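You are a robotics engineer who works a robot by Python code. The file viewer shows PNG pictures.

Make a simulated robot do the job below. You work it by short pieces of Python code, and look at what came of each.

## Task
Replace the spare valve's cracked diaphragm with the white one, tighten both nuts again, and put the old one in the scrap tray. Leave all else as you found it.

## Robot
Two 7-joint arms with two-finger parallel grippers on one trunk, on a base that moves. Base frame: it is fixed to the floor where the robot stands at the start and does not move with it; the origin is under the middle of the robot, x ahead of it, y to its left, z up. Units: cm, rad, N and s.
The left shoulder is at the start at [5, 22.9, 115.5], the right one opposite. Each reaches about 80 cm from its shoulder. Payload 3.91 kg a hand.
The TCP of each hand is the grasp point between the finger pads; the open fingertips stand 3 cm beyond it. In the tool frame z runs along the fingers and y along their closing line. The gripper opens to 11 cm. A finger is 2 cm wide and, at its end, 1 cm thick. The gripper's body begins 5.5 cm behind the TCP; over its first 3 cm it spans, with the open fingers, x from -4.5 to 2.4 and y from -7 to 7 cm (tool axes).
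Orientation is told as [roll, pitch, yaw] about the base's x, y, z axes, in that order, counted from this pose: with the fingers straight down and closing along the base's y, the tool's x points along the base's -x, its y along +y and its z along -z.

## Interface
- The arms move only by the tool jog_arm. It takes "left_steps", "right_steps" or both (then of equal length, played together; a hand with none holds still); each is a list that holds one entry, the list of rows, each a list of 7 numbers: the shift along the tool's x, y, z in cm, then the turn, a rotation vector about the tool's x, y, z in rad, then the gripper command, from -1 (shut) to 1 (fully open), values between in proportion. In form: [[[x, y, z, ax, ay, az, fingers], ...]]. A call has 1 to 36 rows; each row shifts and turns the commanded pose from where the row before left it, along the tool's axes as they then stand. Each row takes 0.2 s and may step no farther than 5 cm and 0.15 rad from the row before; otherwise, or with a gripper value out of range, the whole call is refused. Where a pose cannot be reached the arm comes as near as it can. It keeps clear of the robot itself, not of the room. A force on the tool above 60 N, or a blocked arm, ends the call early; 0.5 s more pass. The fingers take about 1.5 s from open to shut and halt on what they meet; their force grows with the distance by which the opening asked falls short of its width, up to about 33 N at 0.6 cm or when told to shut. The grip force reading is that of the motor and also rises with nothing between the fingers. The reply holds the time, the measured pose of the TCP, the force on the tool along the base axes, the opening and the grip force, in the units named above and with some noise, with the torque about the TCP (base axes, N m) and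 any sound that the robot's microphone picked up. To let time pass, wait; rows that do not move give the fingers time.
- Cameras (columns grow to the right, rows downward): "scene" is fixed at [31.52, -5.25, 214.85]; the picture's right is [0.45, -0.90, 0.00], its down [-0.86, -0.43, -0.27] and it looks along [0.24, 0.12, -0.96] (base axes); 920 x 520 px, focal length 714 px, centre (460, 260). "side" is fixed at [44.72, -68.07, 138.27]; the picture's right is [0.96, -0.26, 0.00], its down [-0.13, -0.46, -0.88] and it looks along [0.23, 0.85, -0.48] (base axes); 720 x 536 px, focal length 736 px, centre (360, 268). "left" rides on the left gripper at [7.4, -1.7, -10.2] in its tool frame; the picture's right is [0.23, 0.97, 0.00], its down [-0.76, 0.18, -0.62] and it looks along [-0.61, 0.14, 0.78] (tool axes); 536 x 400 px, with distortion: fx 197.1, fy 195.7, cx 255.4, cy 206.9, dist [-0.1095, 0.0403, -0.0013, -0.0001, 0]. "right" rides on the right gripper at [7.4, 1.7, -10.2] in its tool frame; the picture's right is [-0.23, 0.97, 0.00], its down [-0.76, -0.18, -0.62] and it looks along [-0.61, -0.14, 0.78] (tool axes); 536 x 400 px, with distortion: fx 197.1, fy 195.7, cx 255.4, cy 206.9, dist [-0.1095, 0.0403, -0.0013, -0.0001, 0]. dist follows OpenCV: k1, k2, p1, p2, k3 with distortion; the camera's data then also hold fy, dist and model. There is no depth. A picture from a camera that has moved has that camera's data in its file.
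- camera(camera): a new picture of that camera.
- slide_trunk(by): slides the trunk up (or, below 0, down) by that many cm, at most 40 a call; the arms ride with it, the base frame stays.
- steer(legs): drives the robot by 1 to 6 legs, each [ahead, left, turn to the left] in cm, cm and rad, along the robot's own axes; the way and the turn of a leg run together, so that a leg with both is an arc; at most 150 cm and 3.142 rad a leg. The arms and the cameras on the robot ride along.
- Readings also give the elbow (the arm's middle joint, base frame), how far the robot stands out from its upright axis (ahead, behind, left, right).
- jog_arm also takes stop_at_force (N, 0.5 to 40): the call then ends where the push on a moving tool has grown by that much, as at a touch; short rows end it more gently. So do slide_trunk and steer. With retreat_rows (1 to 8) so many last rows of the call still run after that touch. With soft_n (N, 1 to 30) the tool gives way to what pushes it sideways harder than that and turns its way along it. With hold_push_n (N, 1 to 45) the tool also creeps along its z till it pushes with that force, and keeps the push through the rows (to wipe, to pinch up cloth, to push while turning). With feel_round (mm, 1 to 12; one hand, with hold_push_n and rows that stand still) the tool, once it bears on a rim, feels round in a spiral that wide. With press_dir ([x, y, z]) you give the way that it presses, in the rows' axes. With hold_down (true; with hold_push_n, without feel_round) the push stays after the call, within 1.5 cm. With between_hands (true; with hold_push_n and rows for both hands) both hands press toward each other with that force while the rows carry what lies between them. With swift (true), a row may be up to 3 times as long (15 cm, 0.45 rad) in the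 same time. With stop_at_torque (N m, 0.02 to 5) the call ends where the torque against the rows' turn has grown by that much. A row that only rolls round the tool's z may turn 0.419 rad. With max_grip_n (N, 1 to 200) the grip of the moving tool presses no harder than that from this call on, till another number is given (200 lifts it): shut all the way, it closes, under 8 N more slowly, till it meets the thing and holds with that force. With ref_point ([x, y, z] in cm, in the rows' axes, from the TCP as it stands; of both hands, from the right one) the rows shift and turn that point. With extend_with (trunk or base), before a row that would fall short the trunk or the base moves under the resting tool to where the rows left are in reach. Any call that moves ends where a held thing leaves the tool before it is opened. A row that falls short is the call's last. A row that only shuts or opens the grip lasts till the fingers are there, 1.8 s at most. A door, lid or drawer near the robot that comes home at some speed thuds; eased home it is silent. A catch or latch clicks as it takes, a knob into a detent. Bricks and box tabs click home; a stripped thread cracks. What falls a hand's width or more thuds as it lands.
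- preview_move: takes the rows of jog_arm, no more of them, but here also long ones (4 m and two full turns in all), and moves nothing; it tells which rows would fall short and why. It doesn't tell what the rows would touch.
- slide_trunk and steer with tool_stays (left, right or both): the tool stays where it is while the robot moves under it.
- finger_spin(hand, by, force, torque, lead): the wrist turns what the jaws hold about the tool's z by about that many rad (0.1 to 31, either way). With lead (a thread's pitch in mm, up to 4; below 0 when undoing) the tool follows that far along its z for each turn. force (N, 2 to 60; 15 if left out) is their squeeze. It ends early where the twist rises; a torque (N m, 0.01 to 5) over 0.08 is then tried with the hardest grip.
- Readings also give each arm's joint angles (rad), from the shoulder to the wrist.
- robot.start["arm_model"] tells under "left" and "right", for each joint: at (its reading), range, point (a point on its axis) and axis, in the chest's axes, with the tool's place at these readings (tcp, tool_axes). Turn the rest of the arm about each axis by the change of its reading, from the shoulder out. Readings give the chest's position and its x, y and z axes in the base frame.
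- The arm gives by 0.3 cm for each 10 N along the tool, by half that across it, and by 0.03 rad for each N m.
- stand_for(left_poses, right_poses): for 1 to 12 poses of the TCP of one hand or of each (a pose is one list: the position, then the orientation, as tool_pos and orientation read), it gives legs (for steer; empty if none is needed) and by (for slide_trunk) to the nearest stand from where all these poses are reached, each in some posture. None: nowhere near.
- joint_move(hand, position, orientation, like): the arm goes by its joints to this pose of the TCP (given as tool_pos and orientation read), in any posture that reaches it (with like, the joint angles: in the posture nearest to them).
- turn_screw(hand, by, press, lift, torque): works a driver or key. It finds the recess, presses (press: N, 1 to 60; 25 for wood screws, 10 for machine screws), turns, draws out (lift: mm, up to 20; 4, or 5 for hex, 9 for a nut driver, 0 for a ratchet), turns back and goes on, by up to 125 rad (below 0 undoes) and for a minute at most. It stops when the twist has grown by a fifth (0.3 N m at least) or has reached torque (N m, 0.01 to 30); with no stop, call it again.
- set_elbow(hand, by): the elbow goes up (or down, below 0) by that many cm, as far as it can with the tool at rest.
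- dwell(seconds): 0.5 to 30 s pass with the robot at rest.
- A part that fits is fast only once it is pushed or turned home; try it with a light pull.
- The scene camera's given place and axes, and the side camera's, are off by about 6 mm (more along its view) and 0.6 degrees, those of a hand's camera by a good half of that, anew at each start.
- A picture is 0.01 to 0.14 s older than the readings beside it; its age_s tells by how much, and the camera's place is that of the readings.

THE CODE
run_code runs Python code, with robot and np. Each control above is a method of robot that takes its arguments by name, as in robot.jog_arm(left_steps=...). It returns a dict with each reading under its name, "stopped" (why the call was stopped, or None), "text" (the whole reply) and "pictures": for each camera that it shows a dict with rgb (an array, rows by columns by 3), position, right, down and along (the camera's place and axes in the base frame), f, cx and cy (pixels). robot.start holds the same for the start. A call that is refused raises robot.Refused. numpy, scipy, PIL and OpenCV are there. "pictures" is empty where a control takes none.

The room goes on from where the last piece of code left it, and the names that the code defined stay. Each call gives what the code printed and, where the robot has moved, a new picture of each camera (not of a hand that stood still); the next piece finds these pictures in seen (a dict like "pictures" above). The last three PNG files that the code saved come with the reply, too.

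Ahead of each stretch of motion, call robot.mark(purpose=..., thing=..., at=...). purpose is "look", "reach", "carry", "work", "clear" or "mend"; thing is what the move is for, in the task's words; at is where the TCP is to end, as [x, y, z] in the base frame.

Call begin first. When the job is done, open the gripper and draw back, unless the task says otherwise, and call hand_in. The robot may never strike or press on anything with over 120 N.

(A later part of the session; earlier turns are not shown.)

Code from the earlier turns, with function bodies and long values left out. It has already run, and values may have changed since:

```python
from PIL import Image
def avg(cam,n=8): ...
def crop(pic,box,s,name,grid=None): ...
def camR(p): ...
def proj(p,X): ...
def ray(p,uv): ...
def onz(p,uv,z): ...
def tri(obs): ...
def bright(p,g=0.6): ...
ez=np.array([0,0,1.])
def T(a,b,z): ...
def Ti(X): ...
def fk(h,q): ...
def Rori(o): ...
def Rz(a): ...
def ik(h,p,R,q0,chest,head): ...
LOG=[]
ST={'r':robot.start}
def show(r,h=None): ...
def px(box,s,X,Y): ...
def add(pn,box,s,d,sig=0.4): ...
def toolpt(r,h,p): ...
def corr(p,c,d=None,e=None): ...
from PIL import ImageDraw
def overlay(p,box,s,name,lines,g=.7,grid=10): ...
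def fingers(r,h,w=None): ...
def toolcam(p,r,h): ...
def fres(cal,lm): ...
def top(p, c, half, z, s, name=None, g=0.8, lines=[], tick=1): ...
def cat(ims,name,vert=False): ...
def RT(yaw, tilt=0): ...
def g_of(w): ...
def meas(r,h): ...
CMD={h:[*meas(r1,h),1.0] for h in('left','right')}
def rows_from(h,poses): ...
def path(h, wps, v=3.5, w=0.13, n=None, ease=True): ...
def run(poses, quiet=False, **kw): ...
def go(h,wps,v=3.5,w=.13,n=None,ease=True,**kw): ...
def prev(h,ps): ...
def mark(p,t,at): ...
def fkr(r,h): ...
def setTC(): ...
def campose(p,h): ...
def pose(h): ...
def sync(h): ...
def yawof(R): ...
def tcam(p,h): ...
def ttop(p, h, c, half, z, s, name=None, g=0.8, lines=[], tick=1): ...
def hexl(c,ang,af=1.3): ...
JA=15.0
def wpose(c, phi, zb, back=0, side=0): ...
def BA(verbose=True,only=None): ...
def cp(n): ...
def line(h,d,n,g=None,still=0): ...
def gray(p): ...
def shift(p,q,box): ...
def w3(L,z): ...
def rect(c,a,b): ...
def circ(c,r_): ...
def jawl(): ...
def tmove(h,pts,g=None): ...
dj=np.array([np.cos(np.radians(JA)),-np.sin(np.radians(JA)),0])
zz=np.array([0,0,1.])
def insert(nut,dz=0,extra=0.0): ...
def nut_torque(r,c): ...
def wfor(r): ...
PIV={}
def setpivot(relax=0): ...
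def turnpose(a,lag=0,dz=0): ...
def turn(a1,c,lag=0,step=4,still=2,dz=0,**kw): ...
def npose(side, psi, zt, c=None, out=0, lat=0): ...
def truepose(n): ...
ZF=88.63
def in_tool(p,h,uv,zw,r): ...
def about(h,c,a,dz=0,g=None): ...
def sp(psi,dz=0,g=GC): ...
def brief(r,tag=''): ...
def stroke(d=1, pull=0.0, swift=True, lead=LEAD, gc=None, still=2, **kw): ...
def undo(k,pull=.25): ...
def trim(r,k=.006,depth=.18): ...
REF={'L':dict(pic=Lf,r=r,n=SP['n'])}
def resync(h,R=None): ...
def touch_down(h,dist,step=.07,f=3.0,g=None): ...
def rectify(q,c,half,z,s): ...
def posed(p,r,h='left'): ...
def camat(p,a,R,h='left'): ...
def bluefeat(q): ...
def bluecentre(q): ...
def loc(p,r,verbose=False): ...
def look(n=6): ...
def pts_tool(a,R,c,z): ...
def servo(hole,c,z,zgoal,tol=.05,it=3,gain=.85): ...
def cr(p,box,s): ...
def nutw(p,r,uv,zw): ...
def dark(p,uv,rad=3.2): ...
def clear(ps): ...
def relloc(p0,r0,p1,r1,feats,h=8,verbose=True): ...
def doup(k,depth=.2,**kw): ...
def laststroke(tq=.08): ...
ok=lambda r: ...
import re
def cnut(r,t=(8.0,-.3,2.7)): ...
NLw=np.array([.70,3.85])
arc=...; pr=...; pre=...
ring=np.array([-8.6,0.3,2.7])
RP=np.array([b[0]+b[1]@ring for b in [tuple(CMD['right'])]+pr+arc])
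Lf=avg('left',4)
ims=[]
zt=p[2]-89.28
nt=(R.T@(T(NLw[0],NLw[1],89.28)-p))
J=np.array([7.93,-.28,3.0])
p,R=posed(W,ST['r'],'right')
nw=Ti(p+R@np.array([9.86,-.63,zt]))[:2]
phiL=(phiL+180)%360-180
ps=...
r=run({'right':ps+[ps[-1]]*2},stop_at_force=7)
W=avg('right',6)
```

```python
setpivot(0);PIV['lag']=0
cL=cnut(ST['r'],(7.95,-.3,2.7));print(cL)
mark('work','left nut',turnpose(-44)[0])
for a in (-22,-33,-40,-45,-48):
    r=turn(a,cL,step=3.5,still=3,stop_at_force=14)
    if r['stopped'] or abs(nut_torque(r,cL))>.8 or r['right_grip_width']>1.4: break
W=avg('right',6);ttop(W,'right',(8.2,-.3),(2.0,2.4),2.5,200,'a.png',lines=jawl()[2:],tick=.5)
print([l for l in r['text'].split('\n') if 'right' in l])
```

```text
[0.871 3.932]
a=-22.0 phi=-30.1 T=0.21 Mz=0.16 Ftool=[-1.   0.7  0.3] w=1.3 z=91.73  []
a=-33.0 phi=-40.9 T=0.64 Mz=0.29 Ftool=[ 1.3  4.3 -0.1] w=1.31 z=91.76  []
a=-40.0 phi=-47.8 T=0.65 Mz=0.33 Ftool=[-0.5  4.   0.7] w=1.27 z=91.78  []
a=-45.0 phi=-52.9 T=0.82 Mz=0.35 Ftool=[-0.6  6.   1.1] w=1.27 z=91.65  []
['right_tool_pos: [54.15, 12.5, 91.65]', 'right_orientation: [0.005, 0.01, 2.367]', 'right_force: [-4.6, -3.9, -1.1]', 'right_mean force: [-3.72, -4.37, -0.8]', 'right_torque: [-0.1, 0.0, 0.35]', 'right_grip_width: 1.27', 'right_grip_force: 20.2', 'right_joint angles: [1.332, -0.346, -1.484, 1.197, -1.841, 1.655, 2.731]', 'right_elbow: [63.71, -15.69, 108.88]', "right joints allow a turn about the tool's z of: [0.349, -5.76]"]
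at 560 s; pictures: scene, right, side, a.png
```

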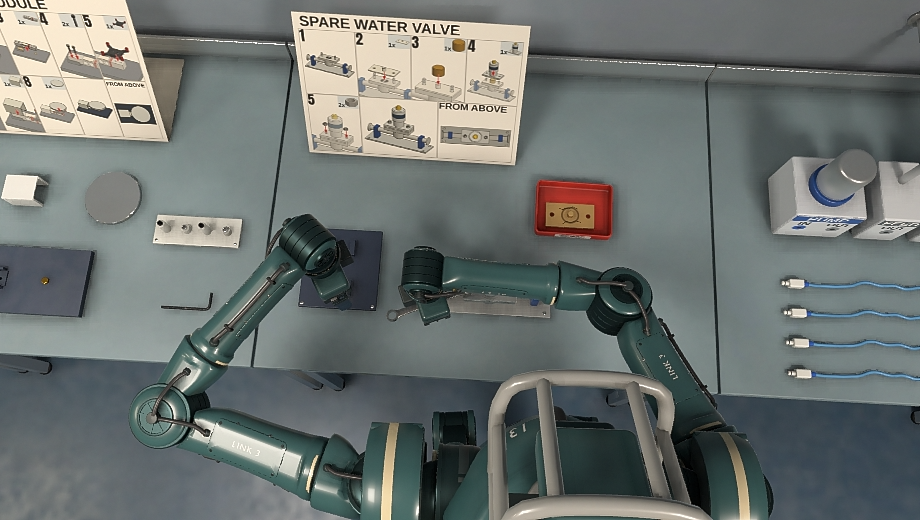

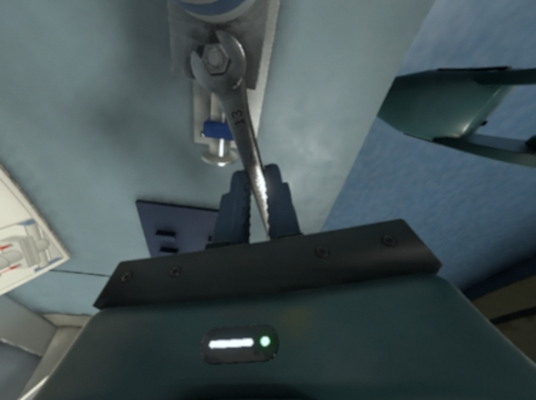

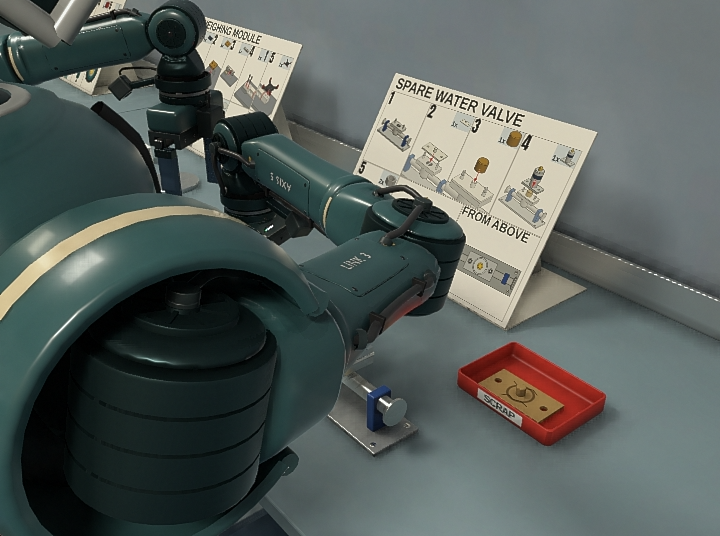

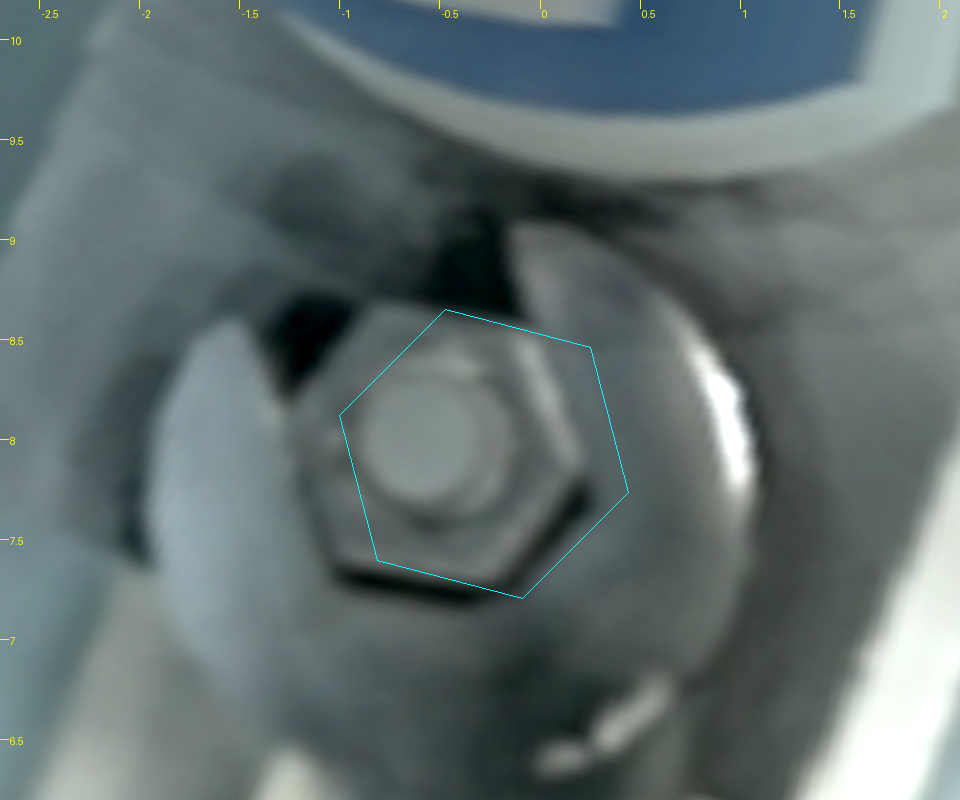

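```python
p,R,g=turnpose(-39.5)
mark('clear','left nut',p-2.4*(R@dj))
ps=[turnpose(-42),(p,R,-1),(p,R,-1)]+[(p+R@q,R,-1) for q in (-.35*dj,-.8*dj,-1.5*dj-.05*zz,-2.4*dj-.25*zz)]
r=run({'right':ps},stop_at_force=12)
if not r['stopped']:
    resync('right',R)
    home=T(8.55,-29.85,84.0);RH=RT(-94.5)
    wr=[(*wpose((-3.6,6.2),-36,89.8),-1),(*wpose((-5.2,1),-12,90.2),-1),(*wpose((-3.5,-8),28,90.2),-1),(*wpose((3.5,-17),74,88.6),-1),(T(8.3,-29.6,86.3),RT(-97),-1),(home,RH,-1)]
    pr=path('right',wr,v=2.6,w=.125);print(len(pr))
    for b in pr: print(Ti(b[0]).round(1),'jaw',Ti(b[0]+b[1]@J).round(1),'ring',Ti(b[0]+b[1]@ring).round(1))
    prev('right',pr)
```

```text
t=562.4 stopped=None
 right: T[-4.689 12.714 92.02 ] rpy -0.001 0.006 yawT 117.4 F[0.2, -0.7, -1.6] M[0.02, -0.02, -0.02] w=1.29 gf=19.4 q=[1.335, -0.393, -1.494, 1.199, -1.838, 1.651, 2.688]
  err right [0.044 0.137 0.   ] [-0.003 -0.005 -0.001]
   ["right joints allow a turn about the tool's z of: [0.349, -5.585]"]
25
[-6.1 12.6 92.3] jaw [-1.8  5.9 89.3] ring [-10.8  19.8  89.6]
[-8.5 12.3 92.8] jaw [-3.4  6.2 89.8] ring [-14.   18.9  90.1]
[-10.   11.2  92.9] jaw [-4.3  5.8 89.9] ring [-16.3  17.1  90.2]
[-11.4   8.9  93.1] jaw [-5.   4.2 90.1] ring [-18.3  14.   90.4]
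[-12.2   6.1  93.2] jaw [-5.3  2.2 90.2] ring [-19.7  10.3  90.5]
[-12.4   3.5  93.2] jaw [-5.1  0.5 90.2] ring [-20.3   6.8  90.5]
[-12.3   1.1  93.2] jaw [-4.7 -1.1 90.2] ring [-20.6   3.4  90.5]
[-12.2  -1.5  93.2] jaw [-4.3 -2.7 90.2] ring [-20.7  -0.2  90.5]
[-11.9  -4.1  93.2] jaw [-4.  -4.4 90.2] ring [-20.5  -3.8  90.5]
[-11.7  -6.6  93.2] jaw [-3.7 -6.  90.2] ring [-20.2  -7.4  90.5]
[-11.3  -9.   93.2] jaw [-3.6 -7.4 90.2] ring [-19.7 -10.8  90.5]
[-10.9 -11.3  93.2] jaw [-3.4 -8.7 90.2] ring [-19.  -14.   90.5]
[ -9.9 -13.5  93.1] jaw [ -2.7 -10.1  90.1] ring [-17.7 -17.1  90.4]
[ -8.6 -15.6  93. ] jaw [ -1.8 -11.5  90. ] ring [-15.9 -20.1  90.3]
[ -6.9 -17.7  92.7] jaw [ -0.6 -12.8  89.7] ring [-13.6 -23.   90. ]
[ -5.  -19.7  92.5] jaw [  0.6 -14.1  89.5] ring [-11.1 -25.7  89.8]
[ -3.1 -21.5  92.2] jaw [  1.9 -15.3  89.2] ring [ -8.5 -28.2  89.5]
[ -1.2 -23.2  91.8] jaw [  3.  -16.5  88.8] ring [ -5.8 -30.5  89.1]
[  0.6 -24.7  91.3] jaw [  4.1 -17.6  88.3] ring [ -3.2 -32.4  88.6]
[  2.8 -26.2  90.6] jaw [  5.7 -18.8  87.6] ring [ -0.3 -34.3  87.9]
[  5.2 -27.7  89.5] jaw [  7.3 -20.   86.5] ring [  2.8 -35.9  86.8]
[  7.1 -28.8  88.1] jaw [  8.6 -21.   85.1] ring [  5.5 -37.3  85.4]
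[  8.2 -29.5  86.5] jaw [  9.  -21.7  83.5] ring [  7.4 -38.1  83.8]
[  8.5 -29.8  85. ] jaw [  9.  -21.9  82. ] ring [  8.  -38.4  82.3]
[  8.5 -29.8  84. ] jaw [  8.9 -21.9  81. ] ring [  8.2 -38.4  81.3]
every row is in reach
at 562 s; pictures: scene, right, side
```

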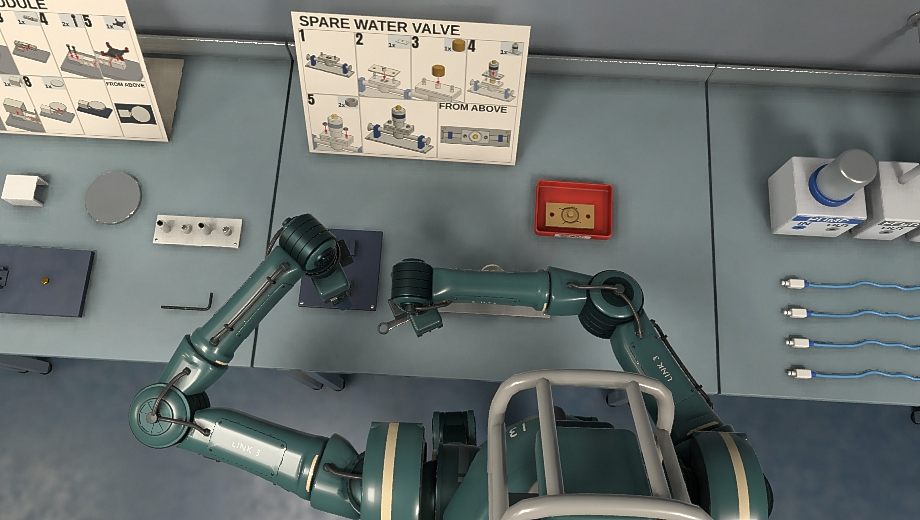

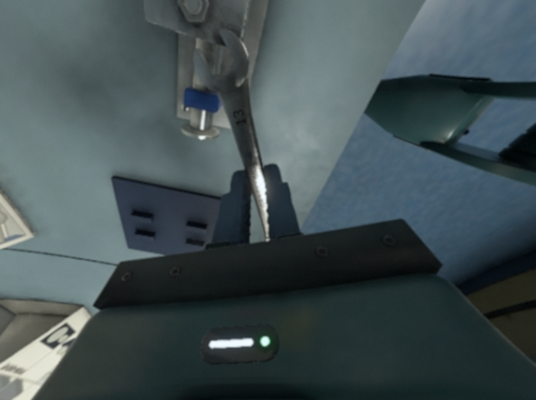

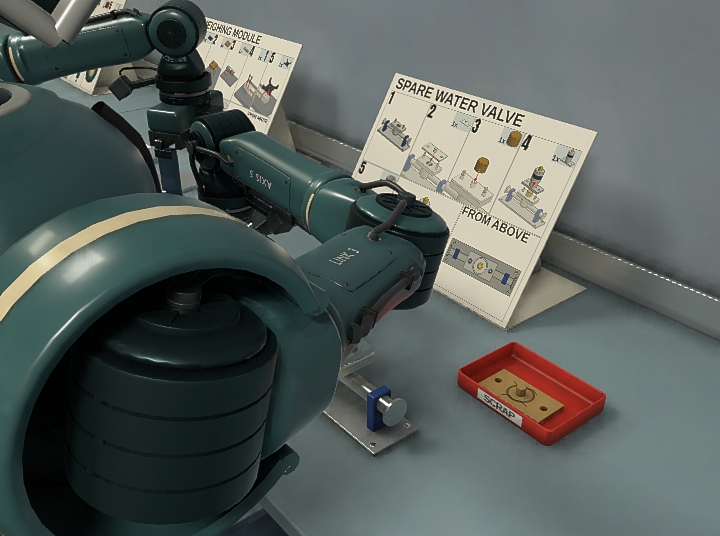

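```python
mark('carry','wrench',T(8.55,-29.85,83.05))
r=run({'right':pr})
print(r['right_grip_width'])
if not r['stopped'] and r['right_grip_width']>1.1:
    resync('right',RH);dz=CMD['right'][0][2]-82.8
    r=touch_down('right',dz,step=.12,f=3.0)
```

```text
t=567.8 stopped=None
 right: T[  8.497 -29.789  84.17 ] rpy 0.002 -0.007 yawT -94.7 F[0.9, 0.1, -1.2] M[-0.01, 0.02, -0.03] w=1.29 gf=19.0 q=[1.309, 0.817, -1.613, 1.712, -1.789, 1.372, -0.545]
  err right [-0.053  0.061  0.17 ] [-0.006 -0.004 -0.004]
   ["right joints allow a turn about the tool's z of: [3.491, -2.443]"]
1.29
t=570.9 stopped=stopped in row 12 (right hand): the force on the tool changed by as much as was asked; the commanded pose now lies on the row's line, as far along as the tool got
 right: T[  8.272 -29.953  82.95 ] rpy 0.002 -0.008 yawT -94.8 F[0.6, 0.9, 0.2] M[-0.07, -0.01, -0.03] w=1.29 gf=18.8 q=[1.288, 0.813, -1.621, 1.698, -1.806, 1.351, -0.546]
  err right [-0.236 -0.11   0.15 ] [-0.007 -0.004 -0.006]
   ["right joints allow a turn about the tool's z of: [3.665, -2.443]", "stopped in row 12 (right hand): the force on the tool changed by as much as was asked; the commanded pose now lies on the row's line, as far along as the tool got"]
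at 571 s; pictures: scene, right, side
```

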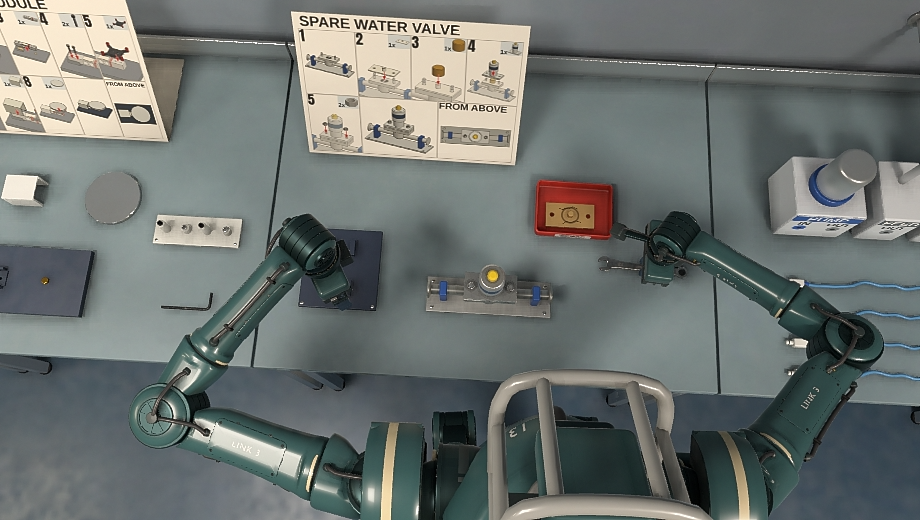

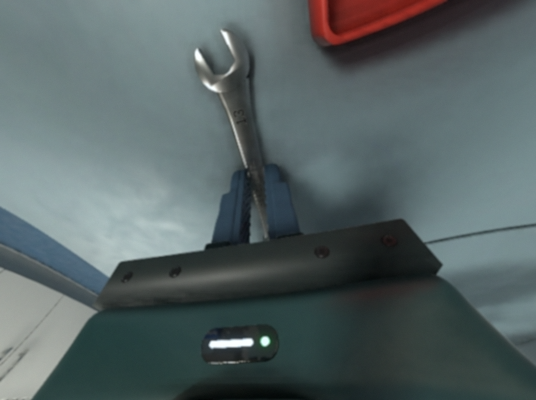

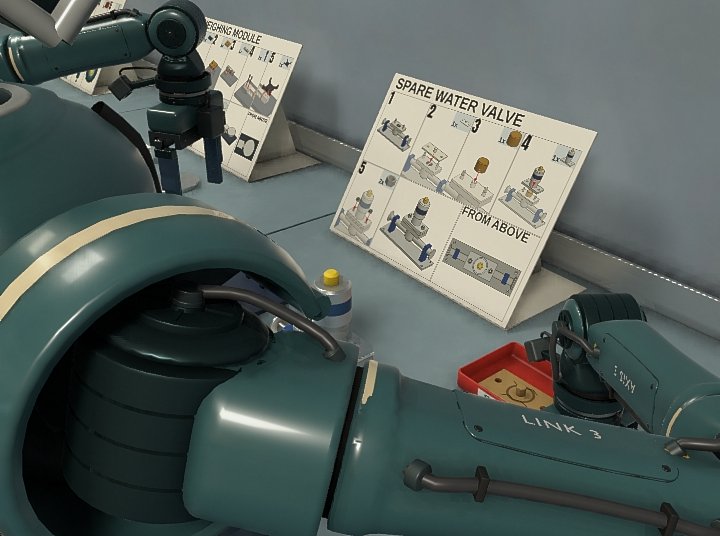

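```python
resync('right',RH);p,R,g=CMD['right'];P0=Ti(p);endp=T(-3,-38,101)
mark('clear','wrench',endp)
r=run({'right':[(p+.05*ez,R,g_of(3.2))]},quiet=True,max_grip_n=200);print(r['right_grip_width'],r['stopped'])
ps=path('right',[(T(P0[0],P0[1],86.5),R,g_of(3.6)),(T(5,-32,95),RT(-100),g_of(6.5)),(endp,RT(-110),g_of(9))],v=3)
r=run({'right':ps+[ps[-1]]})
S=avg('scene',10);S0=robot.start['pictures']['scene']
cat([cr(S0,(280,150,720,340),2.4),cr(S,(280,150,720,340),2.4)],'a.png',vert=True)
cat([Image.fromarray(S0['rgb']),Image.fromarray(S['rgb'])],'b.png',vert=True)
D=avg('side',10);D0=robot.start['pictures']['side']
cat([cr(D0,(220,230,720,500),2),cr(D,(220,230,720,500),2)],'c.png',vert=True)
```

```text
3.18 None
t=574.4 stopped=None
 right: T[ -2.872 -37.778 101.15 ] rpy 0.000 -0.005 yawT -110.2 F[-0.2, -0.3, -0.3] M[0.0, 0.02, 0.01] w=8.97 gf=0.1 q=[1.552, 1.299, -1.382, 2.22, -1.471, 1.714, -0.267]
  err right [0.128 0.222 0.15 ] [-0.005 -0.    -0.004]
   ["right joints allow a turn about the tool's z of: [3.142, -2.618]"]
at 574 s; pictures: scene, right, side, a.png, b.png, c.png
```

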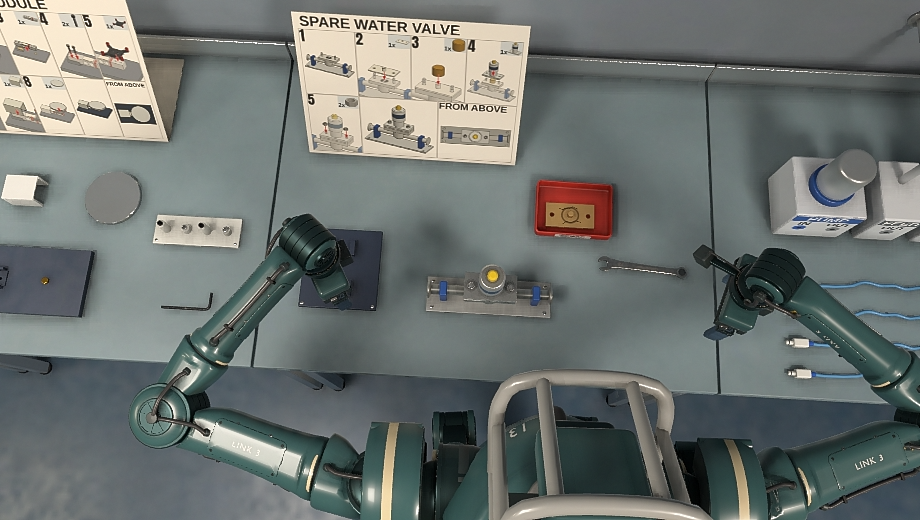

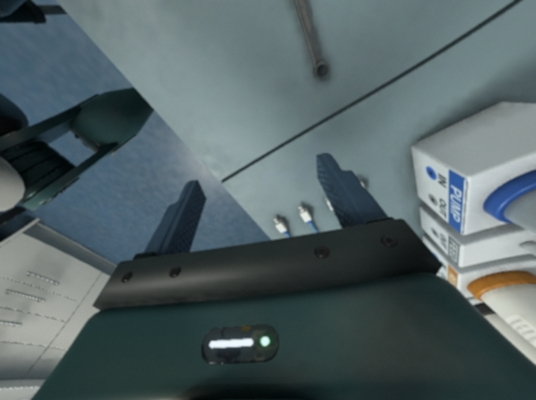

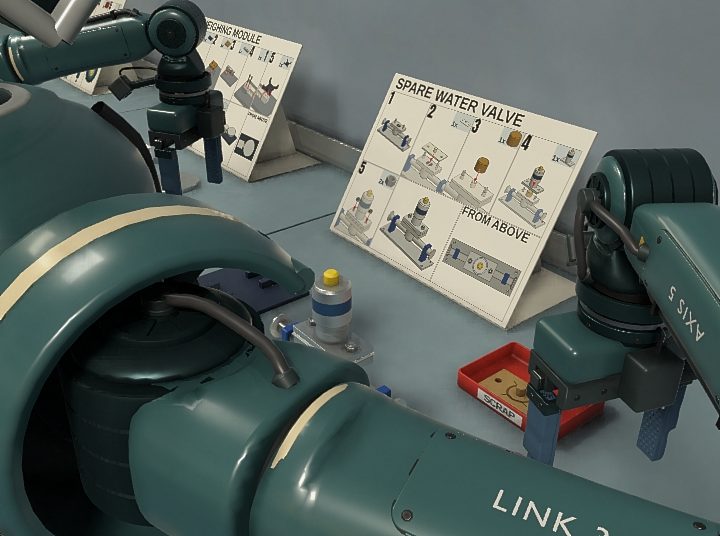

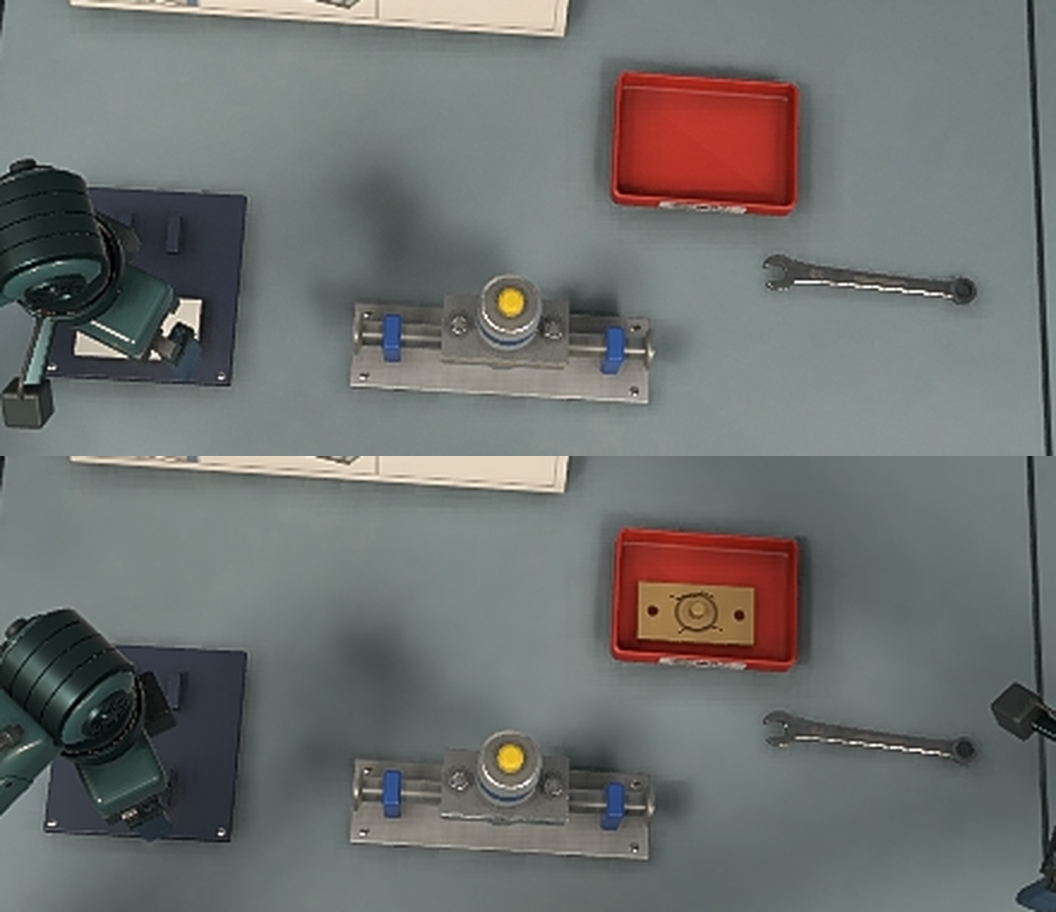

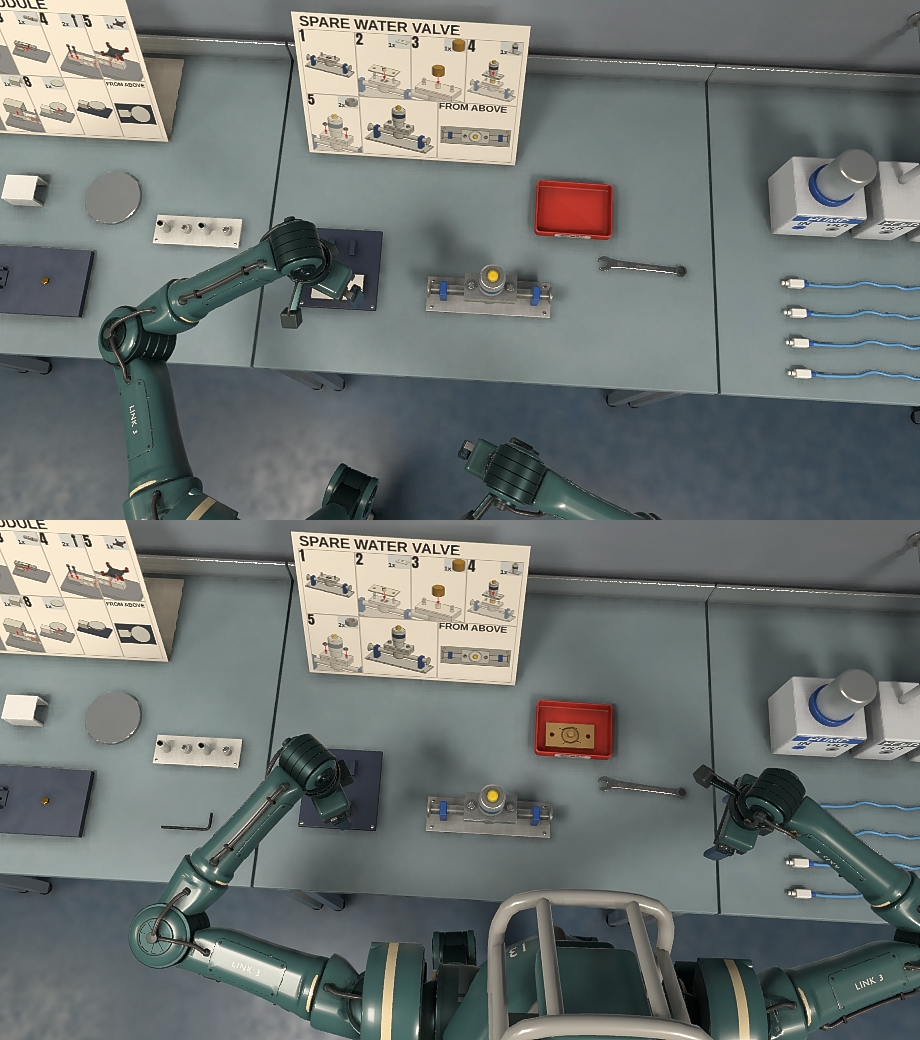

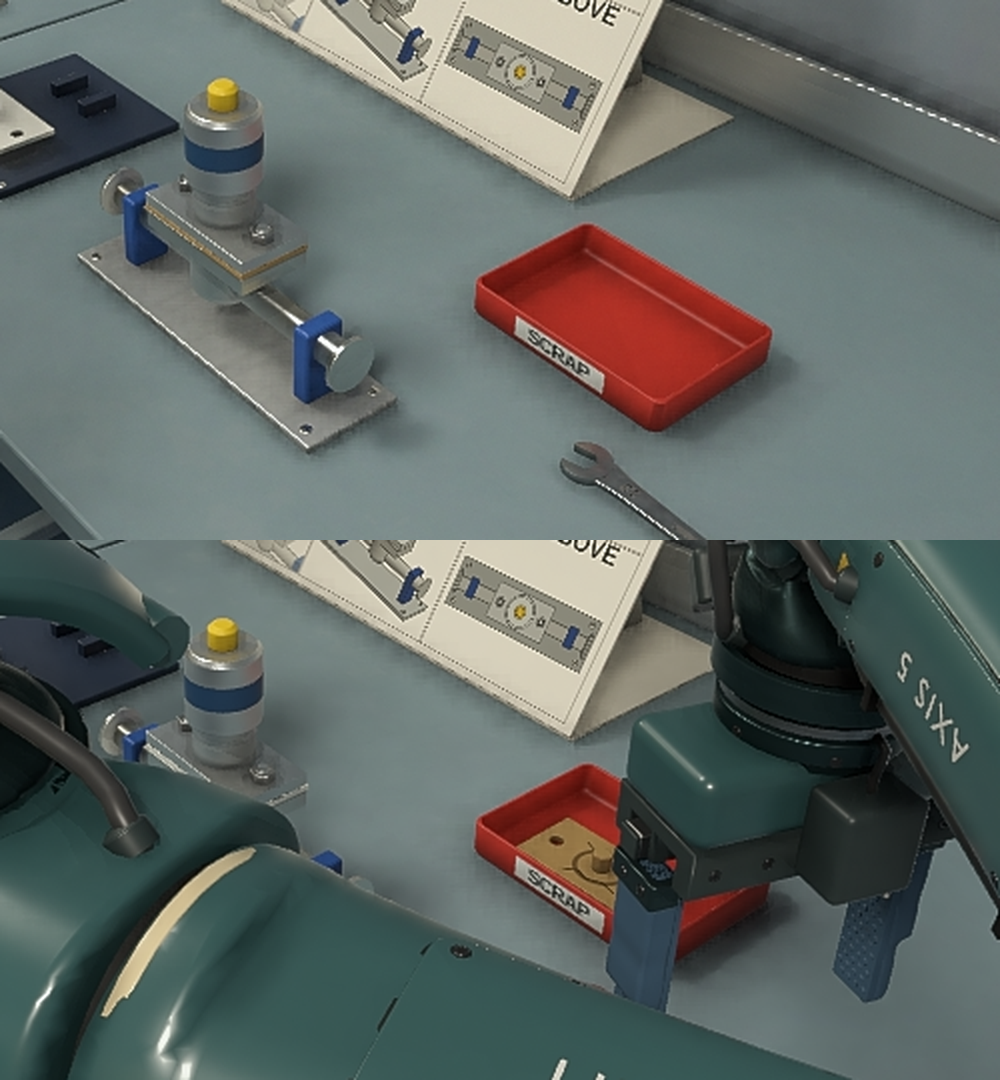

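```python
mx=0
for t in LOG:
    tt=re.search(r't: ([\d.]+)',t)
    for l in t.split('\n'):
        if re.search(r'heard|sound|thud|crack|click|bump|blocked|left the tool|leaves',l): print(tt and tt.group(1),l)
        m=re.match(r'(left|right)_force: (.*)',l)
        if m: mx=max(mx,np.linalg.norm(eval(m.group(2))))
print('largest force read', mx)
```

```text
13.5 heard: thud
13.5 stopped in row 8 (right hand): the held thing left the tool; the commanded pose is now the measured one
largest force read 10.971781988355401
at 574 s; pictures: none, as the robot has not moved
```

Request:
hand_in()

```text
Handed in.
```

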